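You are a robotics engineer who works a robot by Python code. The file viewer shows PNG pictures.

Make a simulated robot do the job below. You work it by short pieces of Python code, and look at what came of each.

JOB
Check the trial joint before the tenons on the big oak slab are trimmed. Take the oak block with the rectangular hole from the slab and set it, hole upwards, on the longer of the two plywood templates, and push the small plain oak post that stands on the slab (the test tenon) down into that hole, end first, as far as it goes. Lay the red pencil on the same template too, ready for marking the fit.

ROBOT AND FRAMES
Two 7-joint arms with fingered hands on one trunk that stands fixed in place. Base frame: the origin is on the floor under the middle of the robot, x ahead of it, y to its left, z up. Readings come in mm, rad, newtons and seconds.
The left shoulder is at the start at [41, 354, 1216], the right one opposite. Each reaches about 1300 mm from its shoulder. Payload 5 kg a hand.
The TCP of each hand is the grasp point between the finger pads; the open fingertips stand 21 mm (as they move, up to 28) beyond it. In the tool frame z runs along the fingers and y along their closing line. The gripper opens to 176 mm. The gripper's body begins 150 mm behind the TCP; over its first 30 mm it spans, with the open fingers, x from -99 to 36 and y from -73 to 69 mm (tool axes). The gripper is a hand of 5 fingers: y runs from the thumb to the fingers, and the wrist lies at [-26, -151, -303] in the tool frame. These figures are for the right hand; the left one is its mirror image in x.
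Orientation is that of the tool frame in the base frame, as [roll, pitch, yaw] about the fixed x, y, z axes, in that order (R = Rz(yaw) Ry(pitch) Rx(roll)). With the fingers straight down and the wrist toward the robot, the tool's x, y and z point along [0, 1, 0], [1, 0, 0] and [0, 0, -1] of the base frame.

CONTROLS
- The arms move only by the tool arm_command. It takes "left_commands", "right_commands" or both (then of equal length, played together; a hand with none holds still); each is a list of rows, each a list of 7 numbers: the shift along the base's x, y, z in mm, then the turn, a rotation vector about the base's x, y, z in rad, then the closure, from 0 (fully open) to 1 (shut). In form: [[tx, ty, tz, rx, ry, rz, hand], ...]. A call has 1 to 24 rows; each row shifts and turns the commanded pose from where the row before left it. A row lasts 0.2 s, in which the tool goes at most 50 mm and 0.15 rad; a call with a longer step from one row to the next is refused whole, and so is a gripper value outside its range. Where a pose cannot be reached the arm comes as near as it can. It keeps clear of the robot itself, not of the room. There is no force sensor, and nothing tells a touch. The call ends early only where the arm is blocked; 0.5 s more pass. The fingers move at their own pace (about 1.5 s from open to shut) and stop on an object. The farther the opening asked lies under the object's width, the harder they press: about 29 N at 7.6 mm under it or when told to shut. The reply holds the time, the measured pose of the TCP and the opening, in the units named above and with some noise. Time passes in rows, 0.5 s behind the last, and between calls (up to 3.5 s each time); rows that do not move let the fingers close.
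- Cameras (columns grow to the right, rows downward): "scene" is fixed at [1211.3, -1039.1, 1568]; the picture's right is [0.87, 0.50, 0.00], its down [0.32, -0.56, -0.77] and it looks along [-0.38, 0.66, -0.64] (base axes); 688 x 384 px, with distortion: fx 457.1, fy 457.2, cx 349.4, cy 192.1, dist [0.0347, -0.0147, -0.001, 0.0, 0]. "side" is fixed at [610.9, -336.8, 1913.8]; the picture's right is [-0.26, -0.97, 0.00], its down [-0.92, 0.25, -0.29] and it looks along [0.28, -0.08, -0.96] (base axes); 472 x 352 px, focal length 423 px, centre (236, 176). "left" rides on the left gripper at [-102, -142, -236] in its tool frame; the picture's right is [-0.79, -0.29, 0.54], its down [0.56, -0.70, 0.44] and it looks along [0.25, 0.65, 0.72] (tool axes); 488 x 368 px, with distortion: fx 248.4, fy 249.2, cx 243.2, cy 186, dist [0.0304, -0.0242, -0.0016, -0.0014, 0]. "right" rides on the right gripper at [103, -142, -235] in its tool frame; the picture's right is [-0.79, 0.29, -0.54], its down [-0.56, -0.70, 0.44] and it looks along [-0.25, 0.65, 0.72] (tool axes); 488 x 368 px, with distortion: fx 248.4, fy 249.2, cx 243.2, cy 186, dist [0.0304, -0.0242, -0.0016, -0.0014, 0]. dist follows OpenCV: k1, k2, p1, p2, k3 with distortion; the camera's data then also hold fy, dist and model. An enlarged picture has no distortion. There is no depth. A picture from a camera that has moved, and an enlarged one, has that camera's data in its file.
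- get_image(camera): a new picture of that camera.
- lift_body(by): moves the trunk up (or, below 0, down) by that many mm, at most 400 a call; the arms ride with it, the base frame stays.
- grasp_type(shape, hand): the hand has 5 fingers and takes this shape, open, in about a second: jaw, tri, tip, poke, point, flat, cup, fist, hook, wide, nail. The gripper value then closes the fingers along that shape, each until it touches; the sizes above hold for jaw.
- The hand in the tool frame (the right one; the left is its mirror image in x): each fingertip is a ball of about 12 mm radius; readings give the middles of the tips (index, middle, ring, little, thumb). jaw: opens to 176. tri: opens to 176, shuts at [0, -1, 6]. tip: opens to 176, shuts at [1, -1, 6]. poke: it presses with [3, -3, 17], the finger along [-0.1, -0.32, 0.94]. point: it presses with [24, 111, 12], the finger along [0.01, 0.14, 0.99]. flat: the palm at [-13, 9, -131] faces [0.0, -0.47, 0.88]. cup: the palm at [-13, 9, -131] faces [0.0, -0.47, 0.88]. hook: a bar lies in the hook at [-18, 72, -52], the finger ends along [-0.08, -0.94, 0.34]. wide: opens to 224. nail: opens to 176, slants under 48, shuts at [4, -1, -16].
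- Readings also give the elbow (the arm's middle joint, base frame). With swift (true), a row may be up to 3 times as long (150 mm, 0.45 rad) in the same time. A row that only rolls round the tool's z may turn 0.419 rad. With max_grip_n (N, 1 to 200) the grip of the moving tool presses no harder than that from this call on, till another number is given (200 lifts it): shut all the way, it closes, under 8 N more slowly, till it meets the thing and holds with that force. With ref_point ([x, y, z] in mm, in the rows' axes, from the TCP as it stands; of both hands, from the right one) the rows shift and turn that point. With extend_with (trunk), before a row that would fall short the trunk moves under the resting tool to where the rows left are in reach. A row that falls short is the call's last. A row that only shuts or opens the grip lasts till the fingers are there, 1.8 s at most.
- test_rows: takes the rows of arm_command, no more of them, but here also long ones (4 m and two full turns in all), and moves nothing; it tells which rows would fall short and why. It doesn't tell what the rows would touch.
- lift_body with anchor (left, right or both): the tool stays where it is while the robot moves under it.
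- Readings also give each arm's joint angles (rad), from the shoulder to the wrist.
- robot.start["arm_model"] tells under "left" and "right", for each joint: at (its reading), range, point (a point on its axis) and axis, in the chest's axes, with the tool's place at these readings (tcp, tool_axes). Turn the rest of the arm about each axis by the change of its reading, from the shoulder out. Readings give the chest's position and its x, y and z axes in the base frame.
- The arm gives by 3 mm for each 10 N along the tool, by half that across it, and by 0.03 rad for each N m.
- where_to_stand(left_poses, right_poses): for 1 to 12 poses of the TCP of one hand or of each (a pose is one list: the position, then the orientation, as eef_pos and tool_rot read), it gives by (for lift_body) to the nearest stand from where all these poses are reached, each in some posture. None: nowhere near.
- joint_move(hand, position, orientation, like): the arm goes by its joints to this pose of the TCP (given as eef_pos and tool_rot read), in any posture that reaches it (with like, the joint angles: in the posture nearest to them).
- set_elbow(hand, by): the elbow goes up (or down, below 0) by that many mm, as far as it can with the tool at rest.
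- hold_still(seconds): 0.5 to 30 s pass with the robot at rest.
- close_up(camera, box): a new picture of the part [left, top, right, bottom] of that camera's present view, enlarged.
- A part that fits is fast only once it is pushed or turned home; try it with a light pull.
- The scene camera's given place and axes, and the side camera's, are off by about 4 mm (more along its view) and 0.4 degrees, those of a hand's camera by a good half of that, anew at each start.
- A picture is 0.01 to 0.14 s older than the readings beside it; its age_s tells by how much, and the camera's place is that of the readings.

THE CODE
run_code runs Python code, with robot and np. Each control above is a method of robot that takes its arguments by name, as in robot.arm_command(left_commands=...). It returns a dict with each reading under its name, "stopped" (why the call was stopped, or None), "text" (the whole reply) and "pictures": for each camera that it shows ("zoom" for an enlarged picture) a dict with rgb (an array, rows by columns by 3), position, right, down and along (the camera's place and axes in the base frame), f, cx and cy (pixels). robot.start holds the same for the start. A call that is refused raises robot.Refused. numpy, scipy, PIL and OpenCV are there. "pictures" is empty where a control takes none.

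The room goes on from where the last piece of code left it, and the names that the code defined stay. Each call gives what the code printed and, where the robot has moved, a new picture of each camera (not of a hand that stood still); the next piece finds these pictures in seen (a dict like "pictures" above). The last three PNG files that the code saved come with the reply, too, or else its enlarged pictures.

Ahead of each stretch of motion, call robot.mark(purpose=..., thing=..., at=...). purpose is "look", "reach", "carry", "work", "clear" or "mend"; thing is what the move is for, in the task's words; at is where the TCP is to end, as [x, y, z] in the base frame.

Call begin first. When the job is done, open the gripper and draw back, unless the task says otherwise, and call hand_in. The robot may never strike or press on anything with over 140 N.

Request:
begin()

```text
The code runs in /workdir/runs/start0.
time_s: 0.0
left_eef_pos: [763.4, -50.2, 1091.8]
left_tool_rot: [3.141, 0.0, 1.573]
left_finger_gap: 175.5
left_shape: jaw
left_fingertips: [[-10.2, 100.4, 6.0], [18.6, 100.1, 7.1], [48.2, 101.4, -0.3], [75.0, 98.5, -32.2], [0.1, -101.0, 3.3]]
left_joint angles: [1.51, 0.089, -1.007, 1.686, 0.742, -1.981, 1.176]
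left_elbow: [539.3, 367.0, 1160.3]
right_eef_pos: [598.8, -697.6, 1085.2]
right_tool_rot: [-3.14, -0.004, 1.567]
right_finger_gap: 175.5
right_shape: jaw
right_fingertips: [[11.4, 100.6, 5.2], [-18.4, 99.5, 6.6], [-48.8, 101.0, -0.1], [-74.7, 97.6, -31.6], [0.0, -101.2, 4.2]]
right_joint angles: [0.801, 1.848, -0.487, 2.042, 1.644, -1.072, 0.382]
right_elbow: [-12.4, -838.2, 1328.4]
trunk travel left (down, up): [-375.0, 426.0]
chest position: [38.4, -0.4, 1217.2]
chest axes: [[0.9952, 0.0002, -0.0982], [-0.0002, 1.0, 0.0001], [0.0982, -0.0001, 0.9952]]
at 0 s; pictures: scene, right, left, side
```

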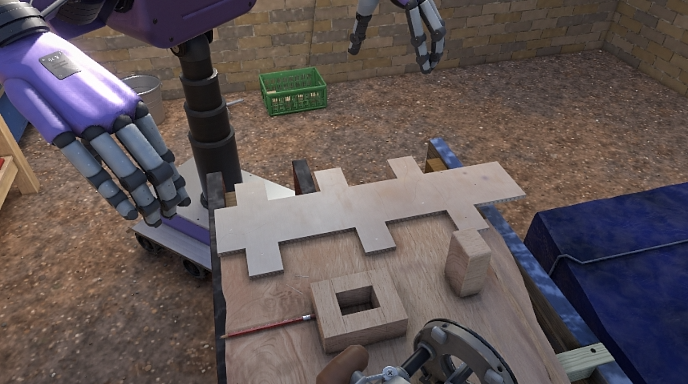

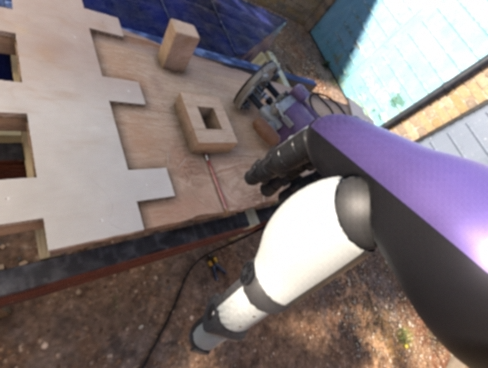

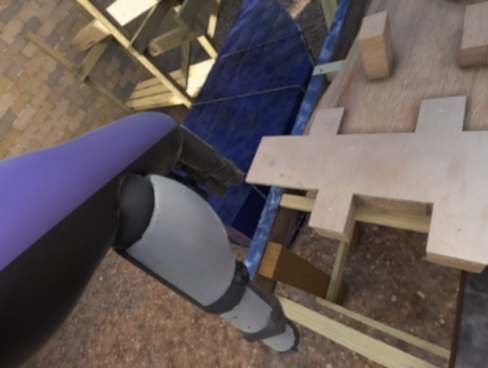

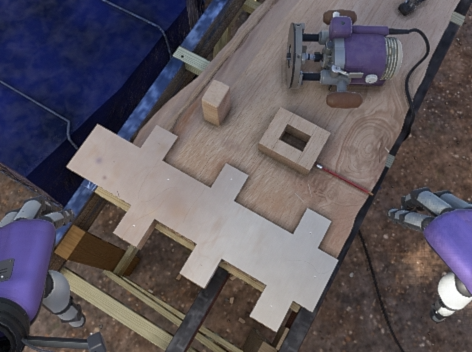

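```python
import numpy as np, cv2
from PIL import Image
print(robot.start.keys())
for k,v in robot.start['pictures'].items():
    print(k,{a:b for a,b in v.items() if a!='rgb'}, v['rgb'].shape)
print(robot.start['arm_model'])
for k,v in robot.start['pictures'].items():
    if k in('scene','side'):
        Image.fromarray(v['rgb']).resize((v['rgb'].shape[1]*3,v['rgb'].shape[0]*3),Image.LANCZOS).save(k+'3.png')
```

```text
dict_keys(['stopped', 'text', 'time_s', 'left_eef_pos', 'left_tool_rot', 'left_finger_gap', 'left_shape', 'left_fingertips', 'left_joint angles', 'left_elbow', 'right_eef_pos', 'right_tool_rot', 'right_finger_gap', 'right_shape', 'right_fingertips', 'right_joint angles', 'right_elbow', 'trunk travel left (down, up)', 'chest position', 'chest axes', 'pictures', 'arm_model'])
scene {'position': array([ 1211.3, -1039.1,  1568. ]), 'right': array([0.8675, 0.4974, 0.    ]), 'down': array([ 0.3203, -0.5585, -0.7652]), 'along': array([-0.3806,  0.6638, -0.6438]), 'f': 457.1, 'cx': 349.4, 'cy': 192.1, 'fy': 457.2, 'dist': array([ 0.0347, -0.0147, -0.001 ,  0.    ,  0.    ]), 'model': 'radial', 'age_s': 0.024} (384, 688, 3)
right {'position': array([ 459. , -597.1, 1320.7]), 'right': array([ 0.283 , -0.7947,  0.537 ]), 'down': array([-0.7063, -0.5516, -0.4438]), 'along': array([ 0.6489, -0.2537, -0.7173]), 'f': 248.4, 'cx': 243.2, 'cy': 186.0, 'fy': 249.2, 'dist': array([ 0.0304, -0.0242, -0.0016, -0.0014,  0.    ]), 'model': 'radial', 'age_s': 0.038} (368, 488, 3)
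left {'position': array([ 621.1, -152.2, 1328.7]), 'right': array([-0.286 , -0.7915, -0.5402]), 'down': array([-0.7033,  0.5563, -0.4426]), 'along': array([ 0.6508,  0.2534, -0.7157]), 'f': 248.4, 'cx': 243.2, 'cy': 186.0, 'fy': 249.2, 'dist': array([ 0.0304, -0.0242, -0.0016, -0.0014,  0.    ]), 'model': 'radial', 'age_s': 0.033} (368, 488, 3)
side {'position': array([ 610.9, -336.8, 1913.8]), 'right': array([-0.2612, -0.9653,  0.    ]), 'down': array([-0.924 ,  0.25  , -0.2892]), 'along': array([ 0.2792, -0.0756, -0.9573]), 'f': 423.1, 'cx': 236.0, 'cy': 176.0, 'age_s': 0.032} (352, 472, 3)
{'left': {'at': [1.51058, 0.08831, -1.0074, 1.68634, 0.74229, -1.98043, 1.176], 'range': [[-1.15192, 2.96706], [-0.40143, 2.56563], [-2.56563, 2.56563], [0.03491, 2.51327], [-2.86234, 2.86234], [-2.00713, 2.00713], [-3.00197, 3.00197]], 'point': [[2.6, 268.5, -0.8], [2.6, 354.2, -0.8], [151.6, 367.4, -7.6], [503.0, 367.3, -4.1], [537.3, 242.1, 74.9], [532.1, -23.2, 241.6], [569.9, -23.1, 201.6]], 'axis': [[0.0, -1.0, 0.0001], [0.0459, 0.0001, 0.9989], [-0.9951, -0.0881, 0.0457], [0.0082, -0.5321, -0.8466], [0.0164, 0.8466, -0.532], [-0.6698, -0.3857, -0.6345], [-0.6875, -0.0008, 0.7262]], 'slides': [False, False, False, False, False, False, False], 'tcp': [715.8, -49.2, -42.3], 'tool_axes': [[-0.0014, 1.0, -0.0002], [0.9937, 0.0015, 0.112], [0.112, -0.0001, -0.9937]]}, 'right': {'at': [0.80128, 1.84918, -0.48764, 2.04134, 1.64427, -1.07128, 0.3824], 'range': [[-1.15192, 2.96706], [-0.40143, 2.56563], [-2.56563, 2.56563], [0.03491, 2.51327], [-2.86234, 2.86234], [-2.00713, 2.00713], [-3.00197, 3.00197]], 'point': [[2.6, -268.3, -0.7], [2.6, -354.0, -0.7], [-27.4, -498.0, 27.5], [-63.0, -838.7, 105.6], [82.1, -825.0, 148.7], [371.2, -724.3, 215.4], [409.0, -724.3, 175.4]], 'axis': [[0.0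, -1.0, 0.0001], [-0.6854, -0.0001, -0.7281], [-0.2001, -0.9615, 0.1884], [-0.2974, 0.2428, 0.9234], [0.9228, 0.3213, 0.2127], [0.2661, -0.9307, 0.251], [0.6865, 0.0002, -0.7271]], 'slides': [False, False, False, False, False, False, False], 'tcp': [554.7, -697.5, -68.6], 'tool_axes': [[0.0056, 1.0, 0.0055], [0.9938, -0.0061, 0.1107], [0.1107, 0.0049, -0.9938]]}}
at 0 s; pictures: side3.png
```

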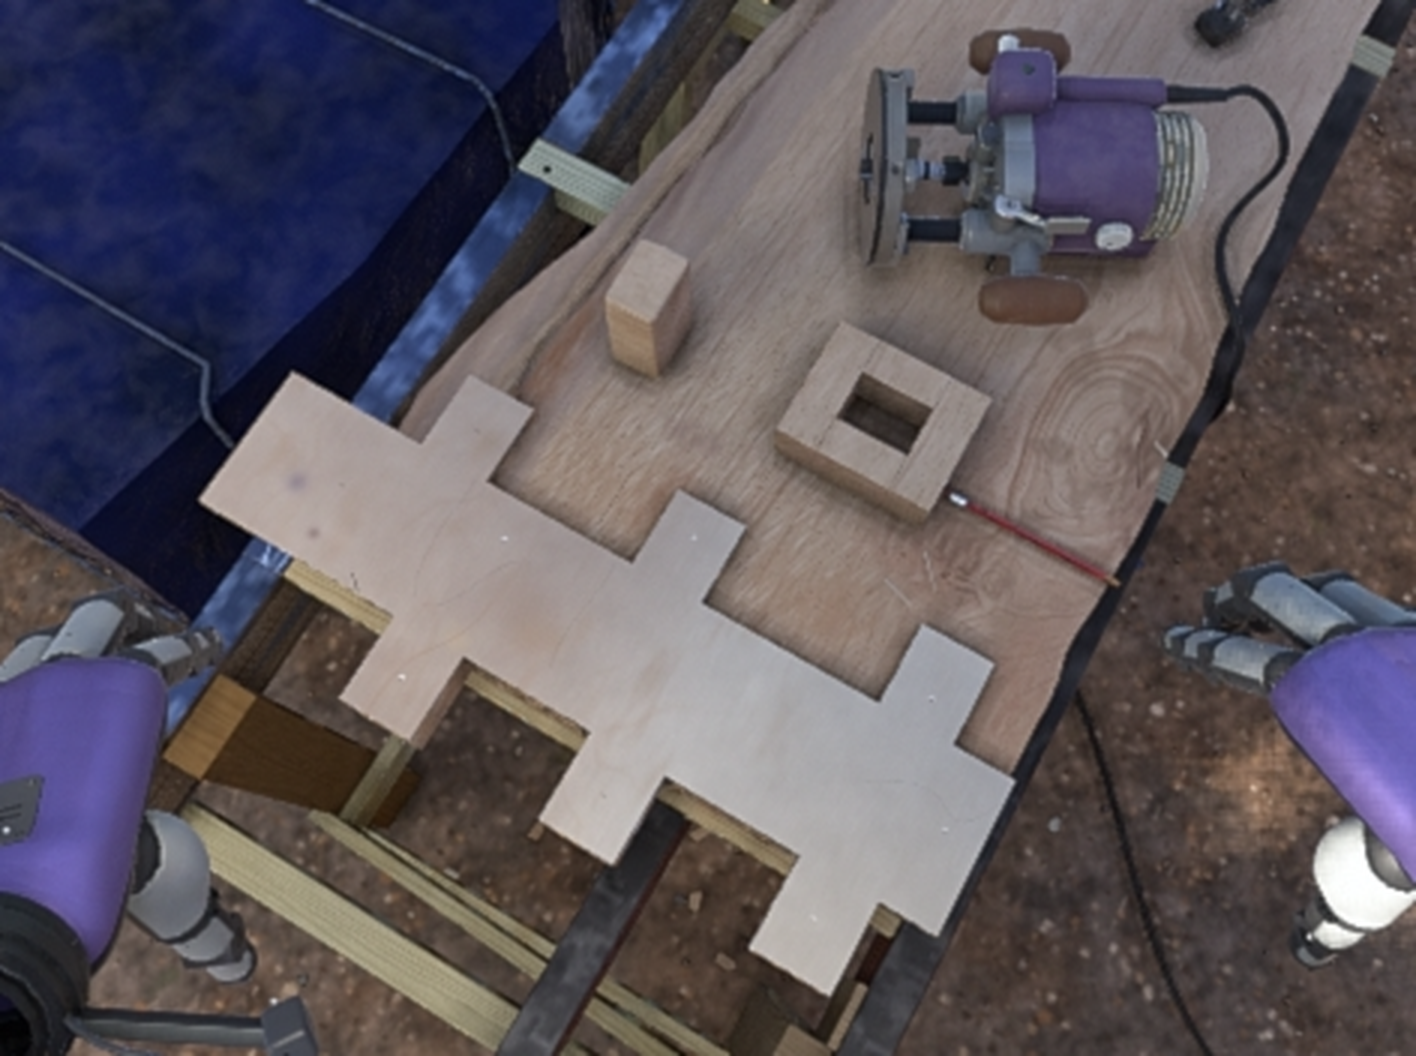

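```python
for k in ('right','left','scene'):
    v=robot.start['pictures'][k]
    Image.fromarray(v['rgb']).resize((v['rgb'].shape[1]*3,v['rgb'].shape[0]*3),Image.LANCZOS).save(k+'_3.png')
```

```text
at 0 s; pictures: right_3.png, left_3.png
```

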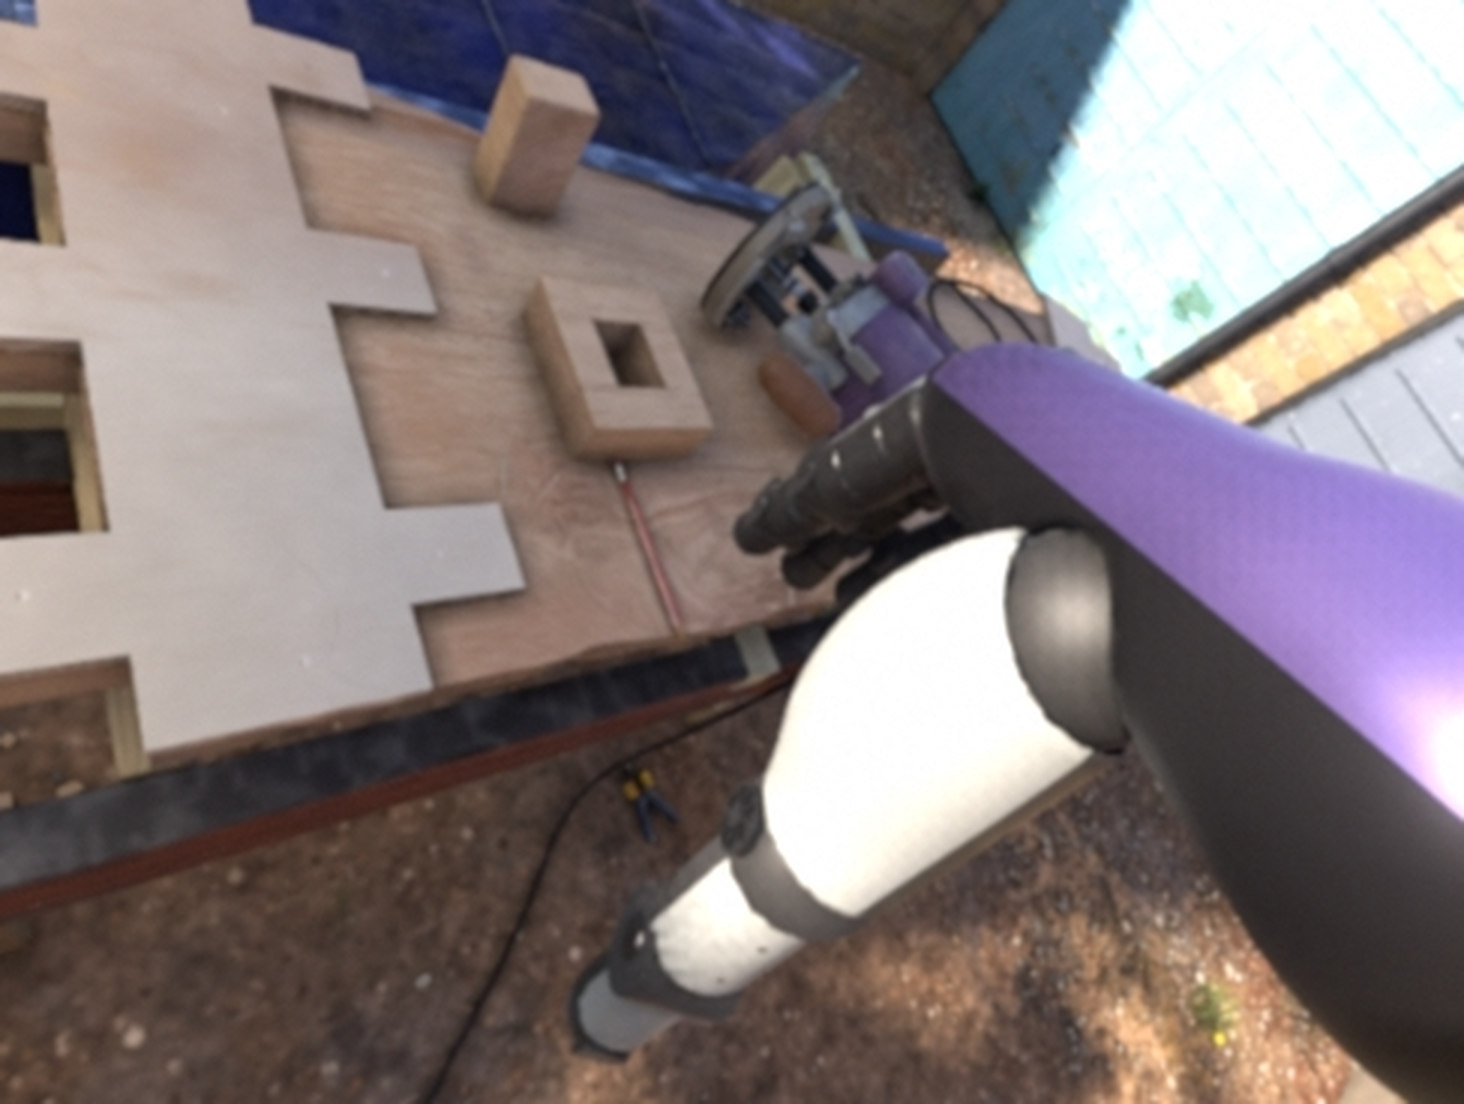

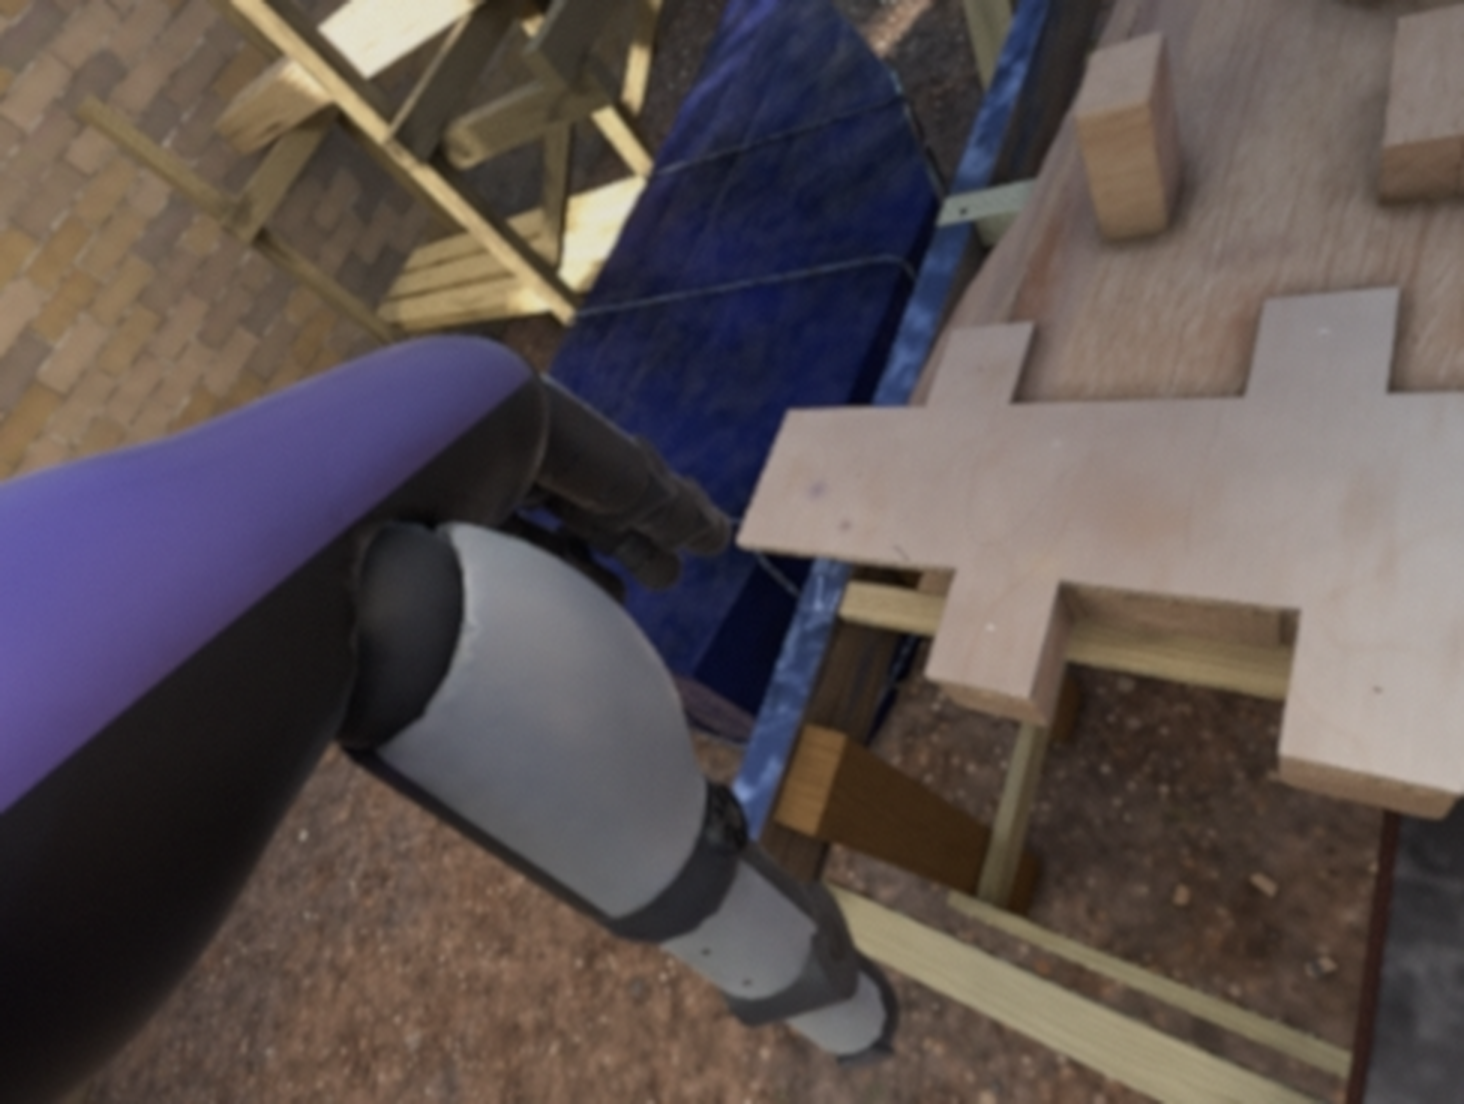

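```python
def sv(p,name):
    Image.fromarray(p['rgb']).save(name)
r=robot.close_up(camera='right',box=[290,60,410,150]); zf=r['pictures']['zoom']; print({a:b for a,b in zf.items() if a!='rgb'}, zf['rgb'].shape)
r=robot.close_up(camera='scene',box=[200,120,540,384]); z0=r['pictures']['zoom']; print({a:b for a,b in z0.items() if a!='rgb'}, z0['rgb'].shape)
```

```text
{'position': array([ 459. , -597.1, 1320.7]), 'right': array([ 0.283 , -0.7947,  0.537 ]), 'down': array([-0.7063, -0.5516, -0.4438]), 'along': array([ 0.6489, -0.2537, -0.7173]), 'f': 1017.0, 'cx': -190.7, 'cy': 513.5, 'age_s': 0.038} (372, 488, 3)
{'position': array([ 1211.3, -1039.1,  1568. ]), 'right': array([0.8675, 0.4974, 0.    ]), 'down': array([ 0.3203, -0.5585, -0.7652]), 'along': array([-0.3806,  0.6638, -0.6438]), 'f': 664.3, 'cx': 314.4, 'cy': 104.5, 'age_s': 0.024} (382, 688, 3)
at 0 s; pictures: 002_zoom.png, 003_zoom.png
```

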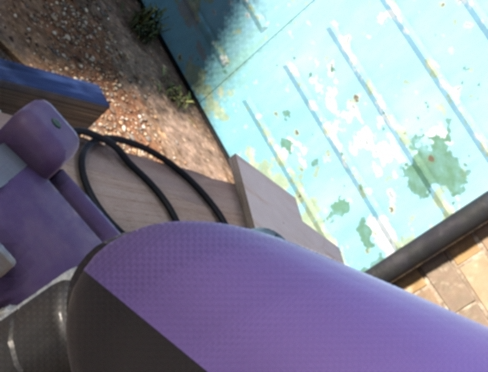

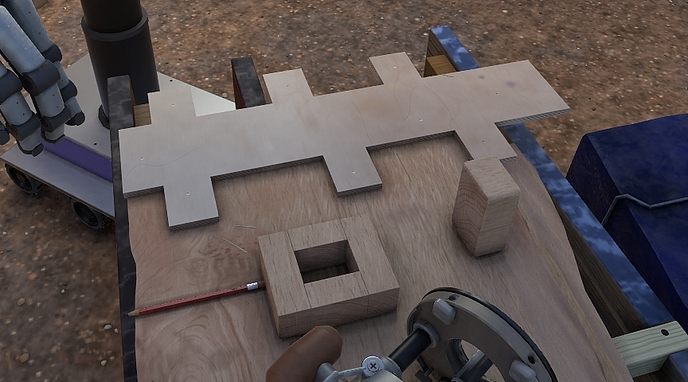

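```python
def ray(p,u,v):
    fy=p.get('fy',p['f'])
    if 'dist' in p and p['dist'] is not None:
        K=np.array([[p['f'],0,p['cx']],[0,fy,p['cy']],[0,0,1.]])
        xy=cv2.undistortPoints(np.array([[[u,v]]],float),K,np.array(p['dist'],float))[0,0]
    else:
        xy=[(u-p['cx'])/p['f'],(v-p['cy'])/fy]
    d=xy[0]*np.array(p['right'])+xy[1]*np.array(p['down'])+np.array(p['along'])
    return np.array(p['position'],float),d/np.linalg.norm(d)
def proj(p,X):
    X=np.atleast_2d(X)-p['position']
    c=np.stack([X@p['right'],X@p['down'],X@p['along']],1)
    x=c[:,0]/c[:,2];y=c[:,1]/c[:,2]
    if 'dist' in p and p['dist'] is not None:
        k1,k2,p1,p2,k3=p['dist'];r2=x*x+y*y;g=1+k1*r2+k2*r2**2+k3*r2**3
        x,y=x*g+2*p1*x*y+p2*(r2+2*x*x),y*g+p1*(r2+2*y*y)+2*p2*x*y
    return np.stack([x*p['f']+p['cx'],y*p.get('fy',p['f'])+p['cy']],1)
def tri(obs):
    A=np.zeros((3,3));b=np.zeros(3);R=[]
    for p,u,v in obs:
        o,d=ray(p,u,v);M=np.eye(3)-np.outer(d,d);A+=M;b+=M@o;R.append((o,M))
    X=np.linalg.solve(A,b)
    return X,[float(np.linalg.norm(M@(X-o))) for o,M in R]
def onz(p,u,v,z):
    o,d=ray(p,u,v);return o+d*(z-o[2])/d[2]
np.set_printoptions(precision=1,suppress=True,linewidth=150)
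def zoom(cam,box,name=None,s=2):
    p=robot.close_up(camera=cam,box=box)['pictures']['zoom']
    if name:
        im=Image.fromarray(p['rgb']); im.resize((im.width*s,im.height*s),Image.BICUBIC).save(name+'.png')
    return p
sb=zoom('scene',[295,255,425,365],'sb')
db=zoom('side',[250,100,345,180],'db')
rb=zoom('right',[160,80,255,165],'rb')
for p in (sb,db,rb): print(p['rgb'].shape,p['f'],p['cx'],p['cy'])
```

```text
(382, 688, 3) 1596.7 306.9 -219.6
(352, 472, 3) 1861.4 -34.6 334.4
(372, 488, 3) 1099.3 401.1 464.3
at 0 s; pictures: sb.png, db.png, rb.png
```

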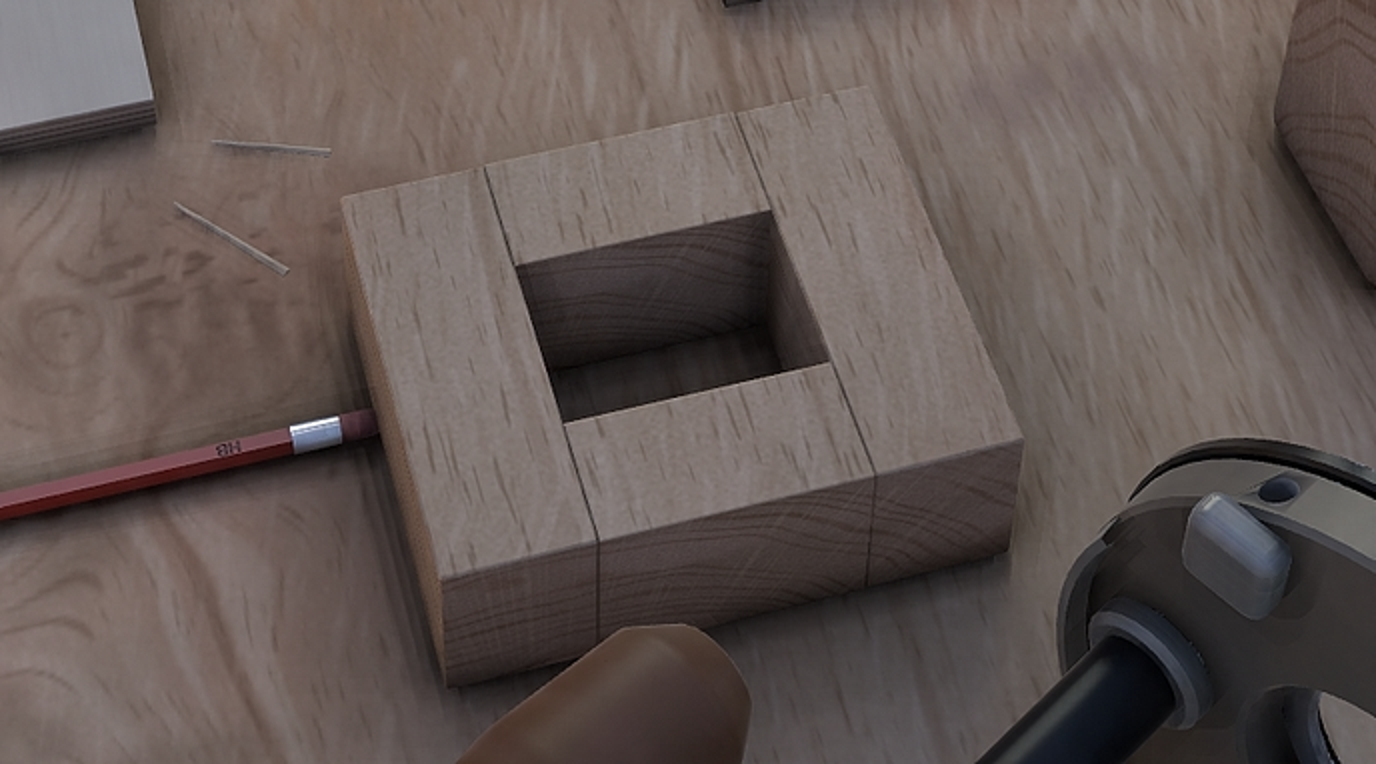

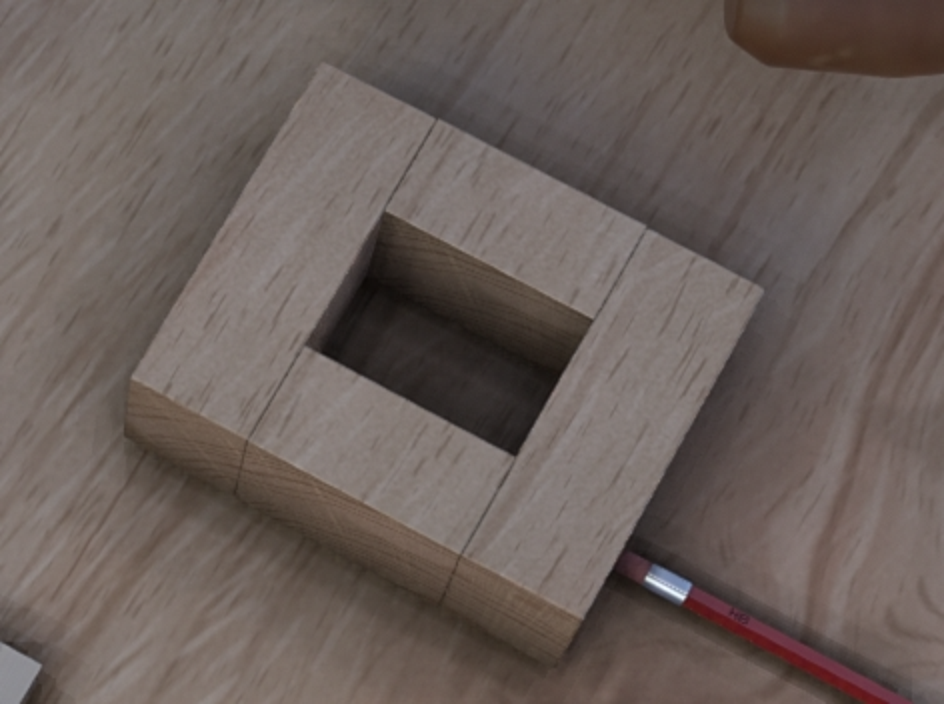

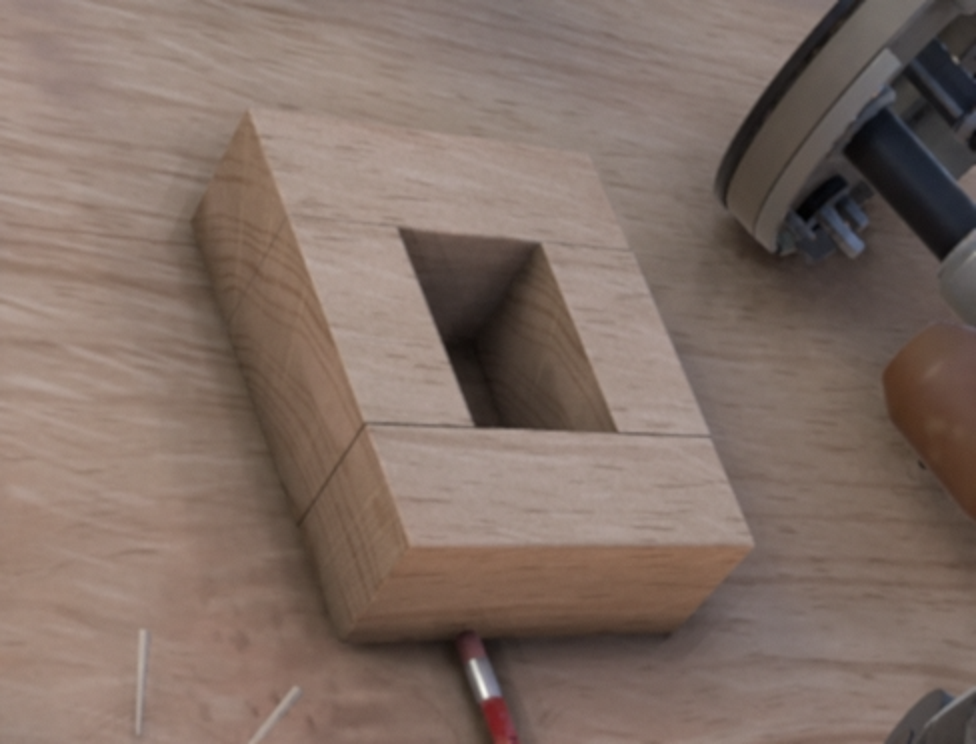

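```python
OBS={}  # name -> list of (cam,pic,u,v)
def add(name,*o):
    OBS.setdefault(name,[]).extend([(c,p,u/2,v/2) for c,p,u,v in o])
    X,e=tri([(p,u,v) for c,p,u,v in OBS[name]]); print(name,X,np.array(e)); return X
D=lambda u,v,p=None:('side',p or db,u,v)
S=lambda u,v,p=None:('scene',p or sb,u,v)
Rr=lambda u,v,p=None:('right',p or rb,u,v)
P={}
P['A']=add('A',D(132,376),S(866,87),Rr(249,110))
P['B']=add('B',D(582,619),S(342,198),Rr(410,545))
P['C']=add('C',D(764,290),S(442,581),Rr(753,545))
P['D']=add('D',D(324,62),S(1023,438),Rr(590,155))
P['a']=add('a',D(305,347),S(773,210),Rr(398,227))
P['b']=add('b',D(516,457),S(516,265),Rr(473,426))
P['c']=add('c',D(594,320),S(566,423),Rr(618,432))
P['d']=add('d',D(386,211),S(831,362),Rr(541,243))
P['A0']=add('A0',D(125,435),Rr(192,220))
P['B0']=add('B0',D(556,663),Rr(345,641))
P['C0']=add('C0',S(447,688),Rr(672,632))
for a,b in ['AB','BC','CD','DA','ab','bc','cd','da']:
    d=P[b]-P[a];print(a,b,np.linalg.norm(d).round(1),np.degrees(np.arctan2(d[1],d[0])).round(1))
sp=zoom('scene',[420,220,520,305],'sp')
dp=zoom('side',[185,70,250,135],'dp')
rp=zoom('right',[140,10,215,80],'rp')
```

```text
A [ 982.7 -500.6  890.3] [2.8 0.5 2.6]
B [ 877.8 -604.7  890.4] [3.3 1.2 2.8]
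C [ 961.6 -688.3  889.6] [3.3 1.5 2.6]
D [1066.1 -583.8  890.7] [3.  1.3 2.4]
a [ 979.3 -551.9  890.9] [3.5 1.3 2.9]
b [ 929.7 -601.1  891.1] [3.  1.1 2.5]
c [ 965.2 -636.3  890.8] [3.2 1.5 2.5]
d [1014.5 -587.3  890.9] [3.1 1.3 2.4]
A0 [ 979.9 -500.2  846.9] [2.7 2.7]
B0 [ 875.7 -604.6  848.2] [2.7 2.7]
C0 [ 963.2 -689.1  842.8] [0.3 0.3]
A B 147.8 -135.2
B C 118.3 -44.9
C D 147.8 45.0
D A 117.8 135.1
a b 69.9 -135.3
b c 50.0 -44.8
c d 69.5 44.8
d a 49.9 134.7
at 0 s; pictures: sp.png, dp.png, rp.png
```

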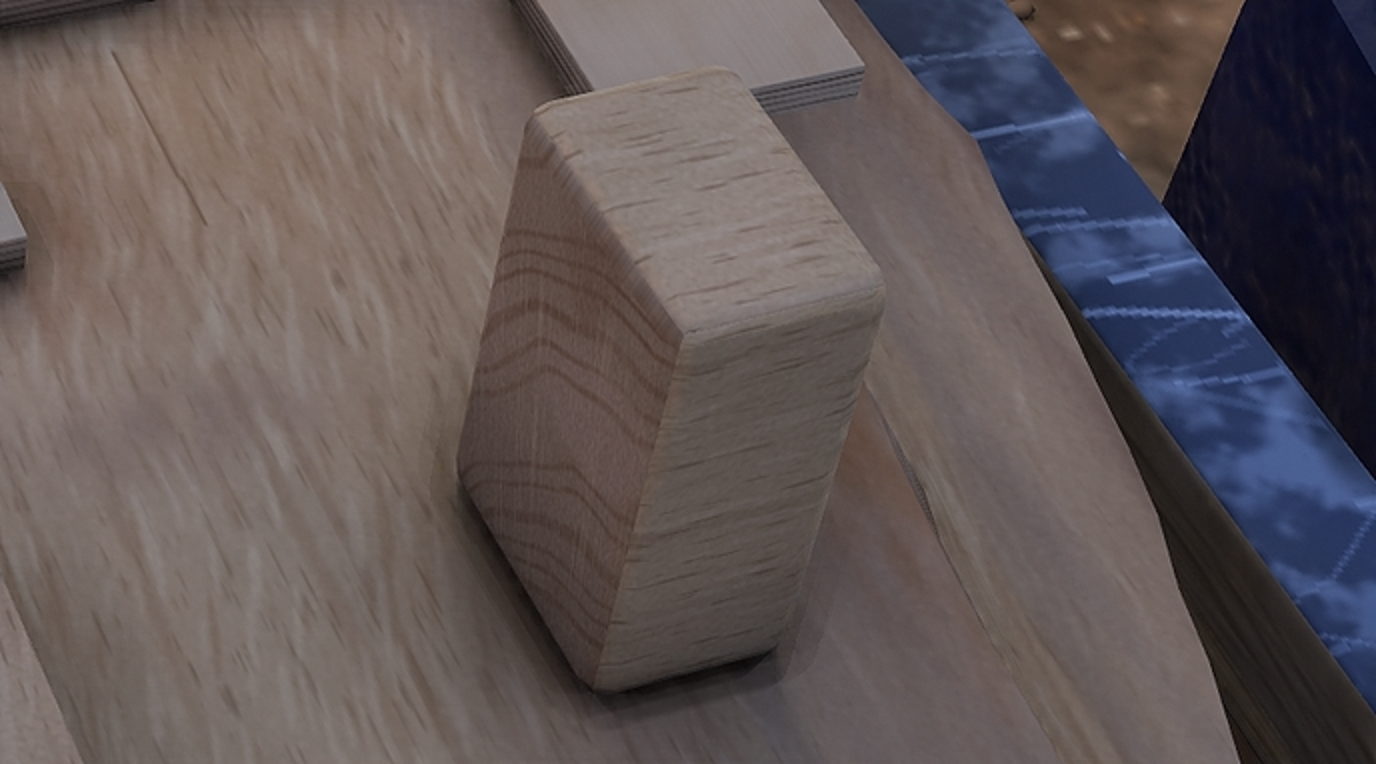

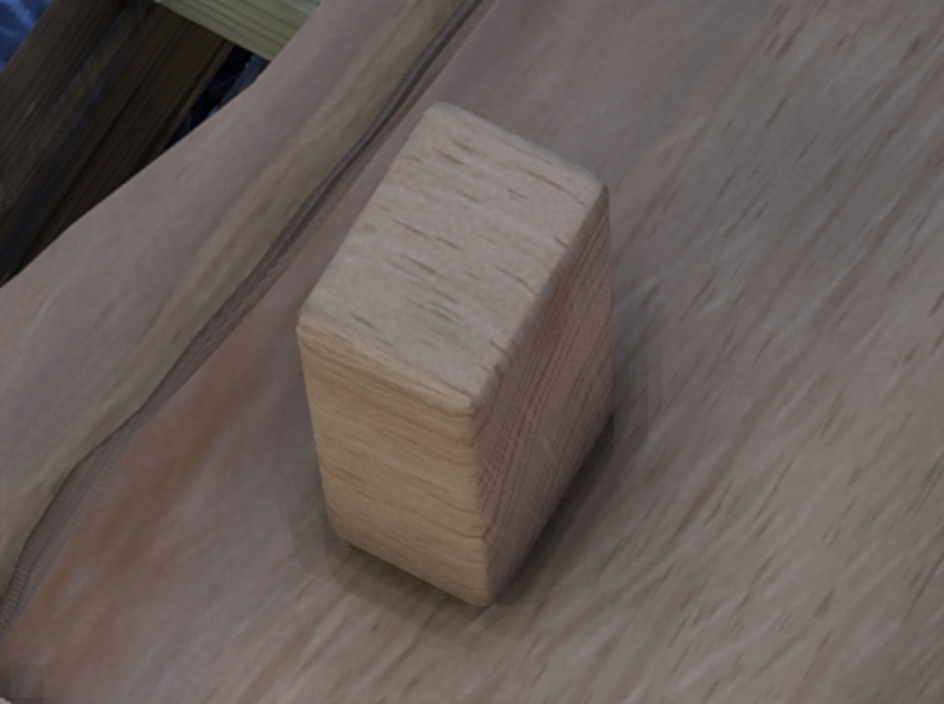

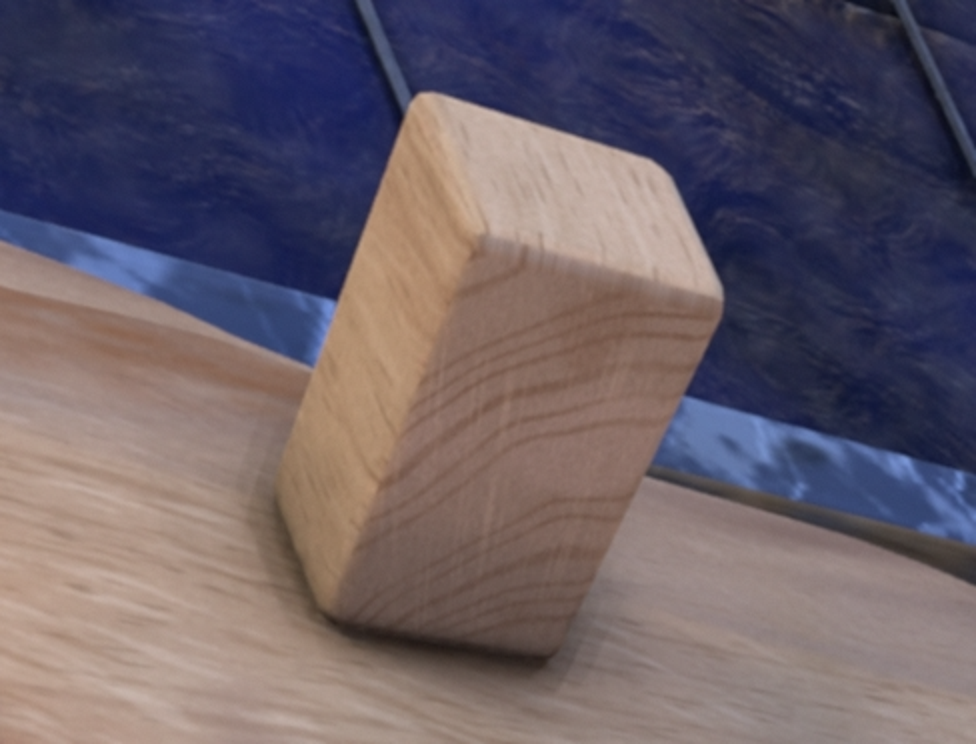

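```python
dt1=zoom('side',[55,110,255,260],'dt1',3)
dt2=zoom('side',[160,170,390,340],'dt2',3)
lt=zoom('left',[235,0,488,280],'lt',3)
```

```text
at 0 s; pictures: dt1.png, dt2.png, lt.png
```

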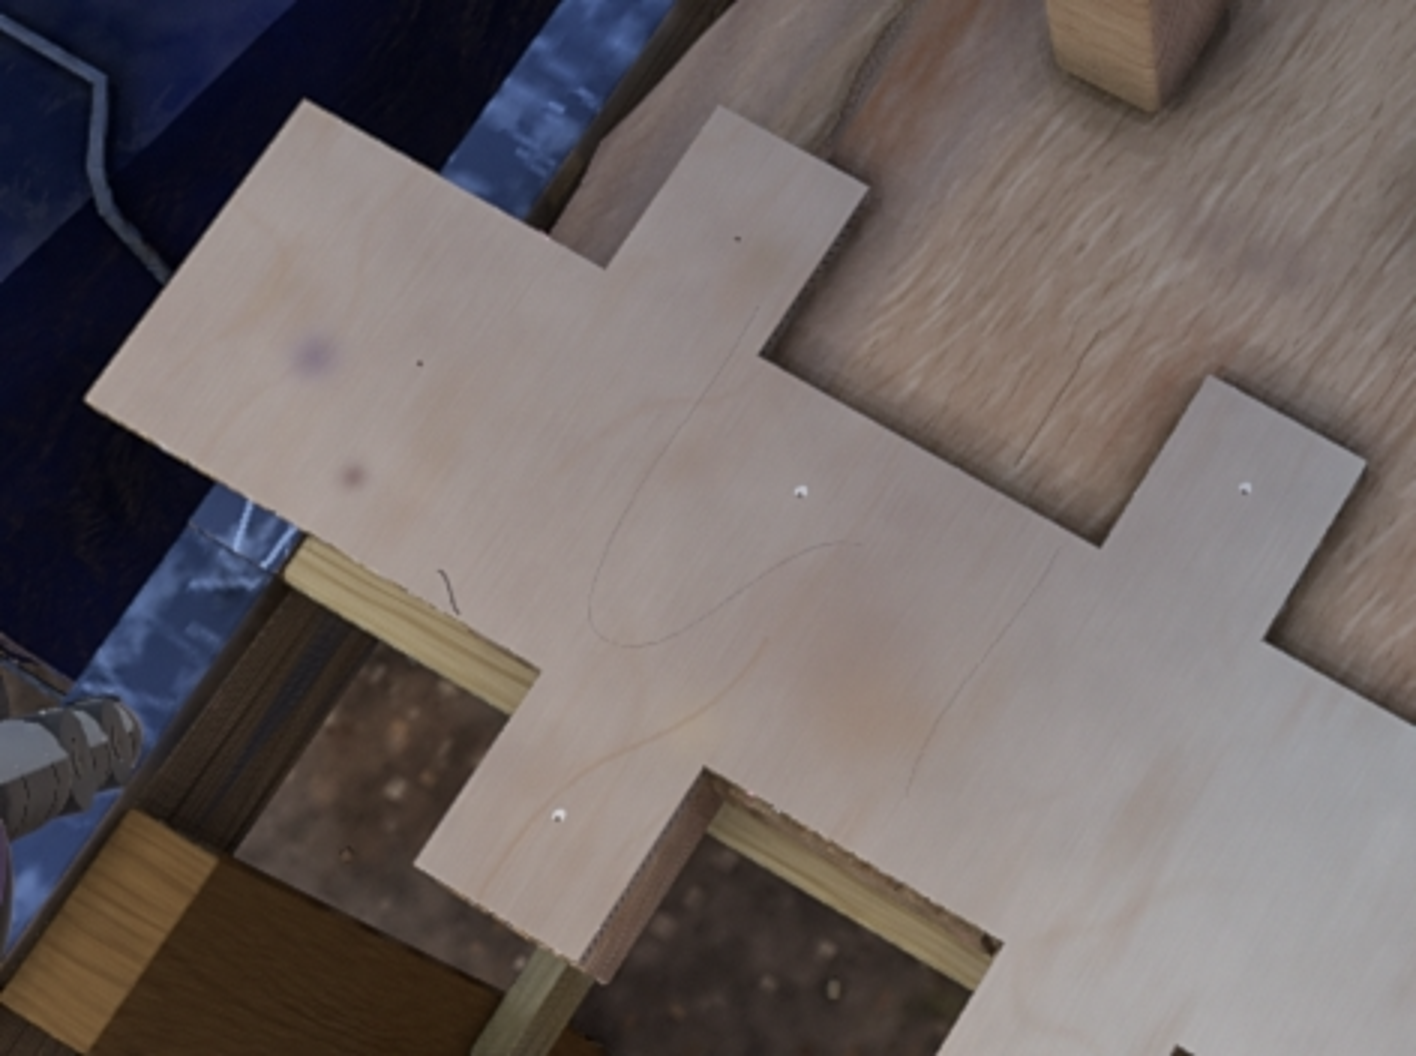

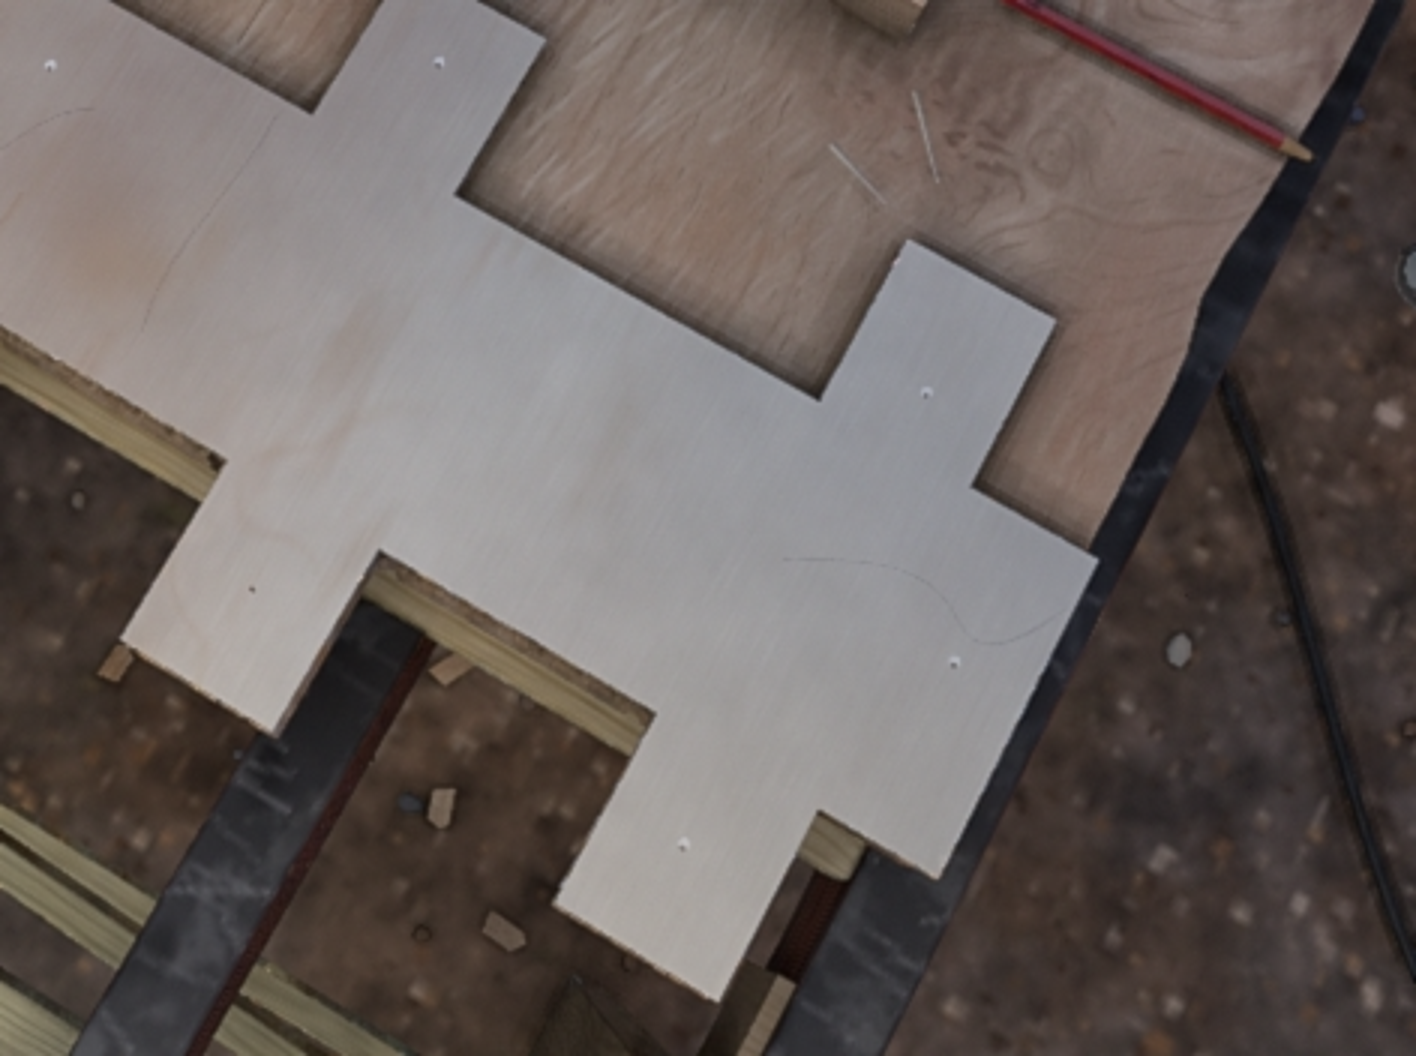

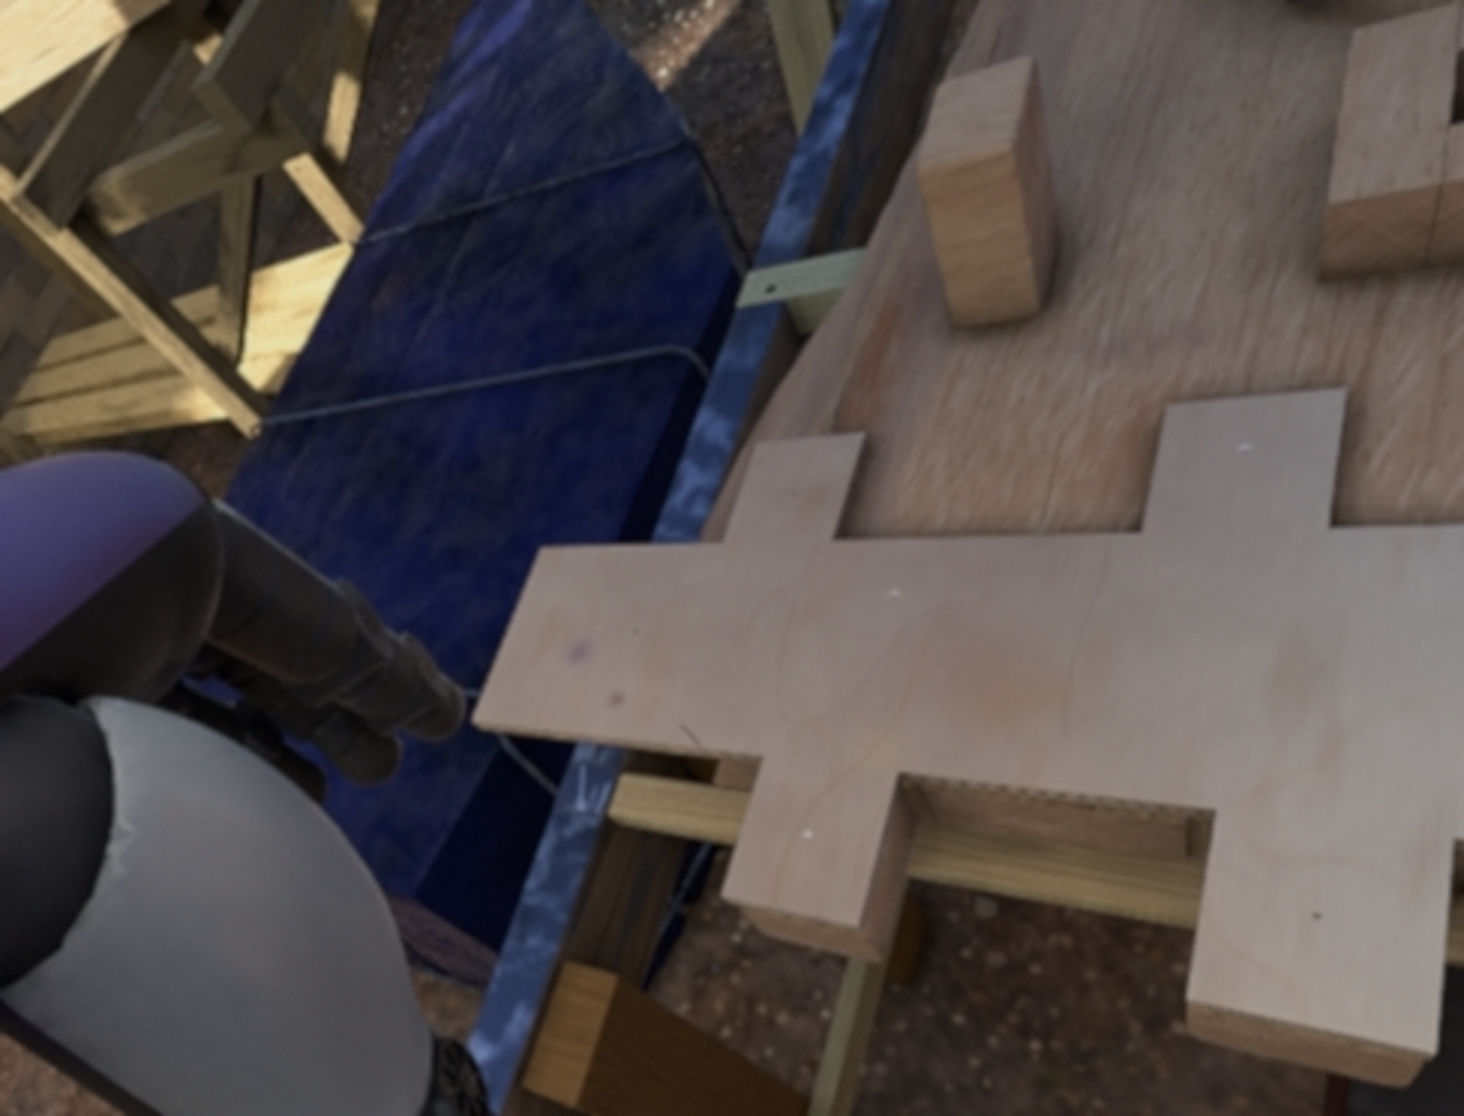

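```python
st1=zoom('scene',[340,145,540,255],'st1',2)
st2=zoom('scene',[190,165,400,350],'st2',2)
rt=zoom('right',[0,0,250,260],'rt',3)
```

```text
at 0 s; pictures: st1.png, st2.png, rt.png
```

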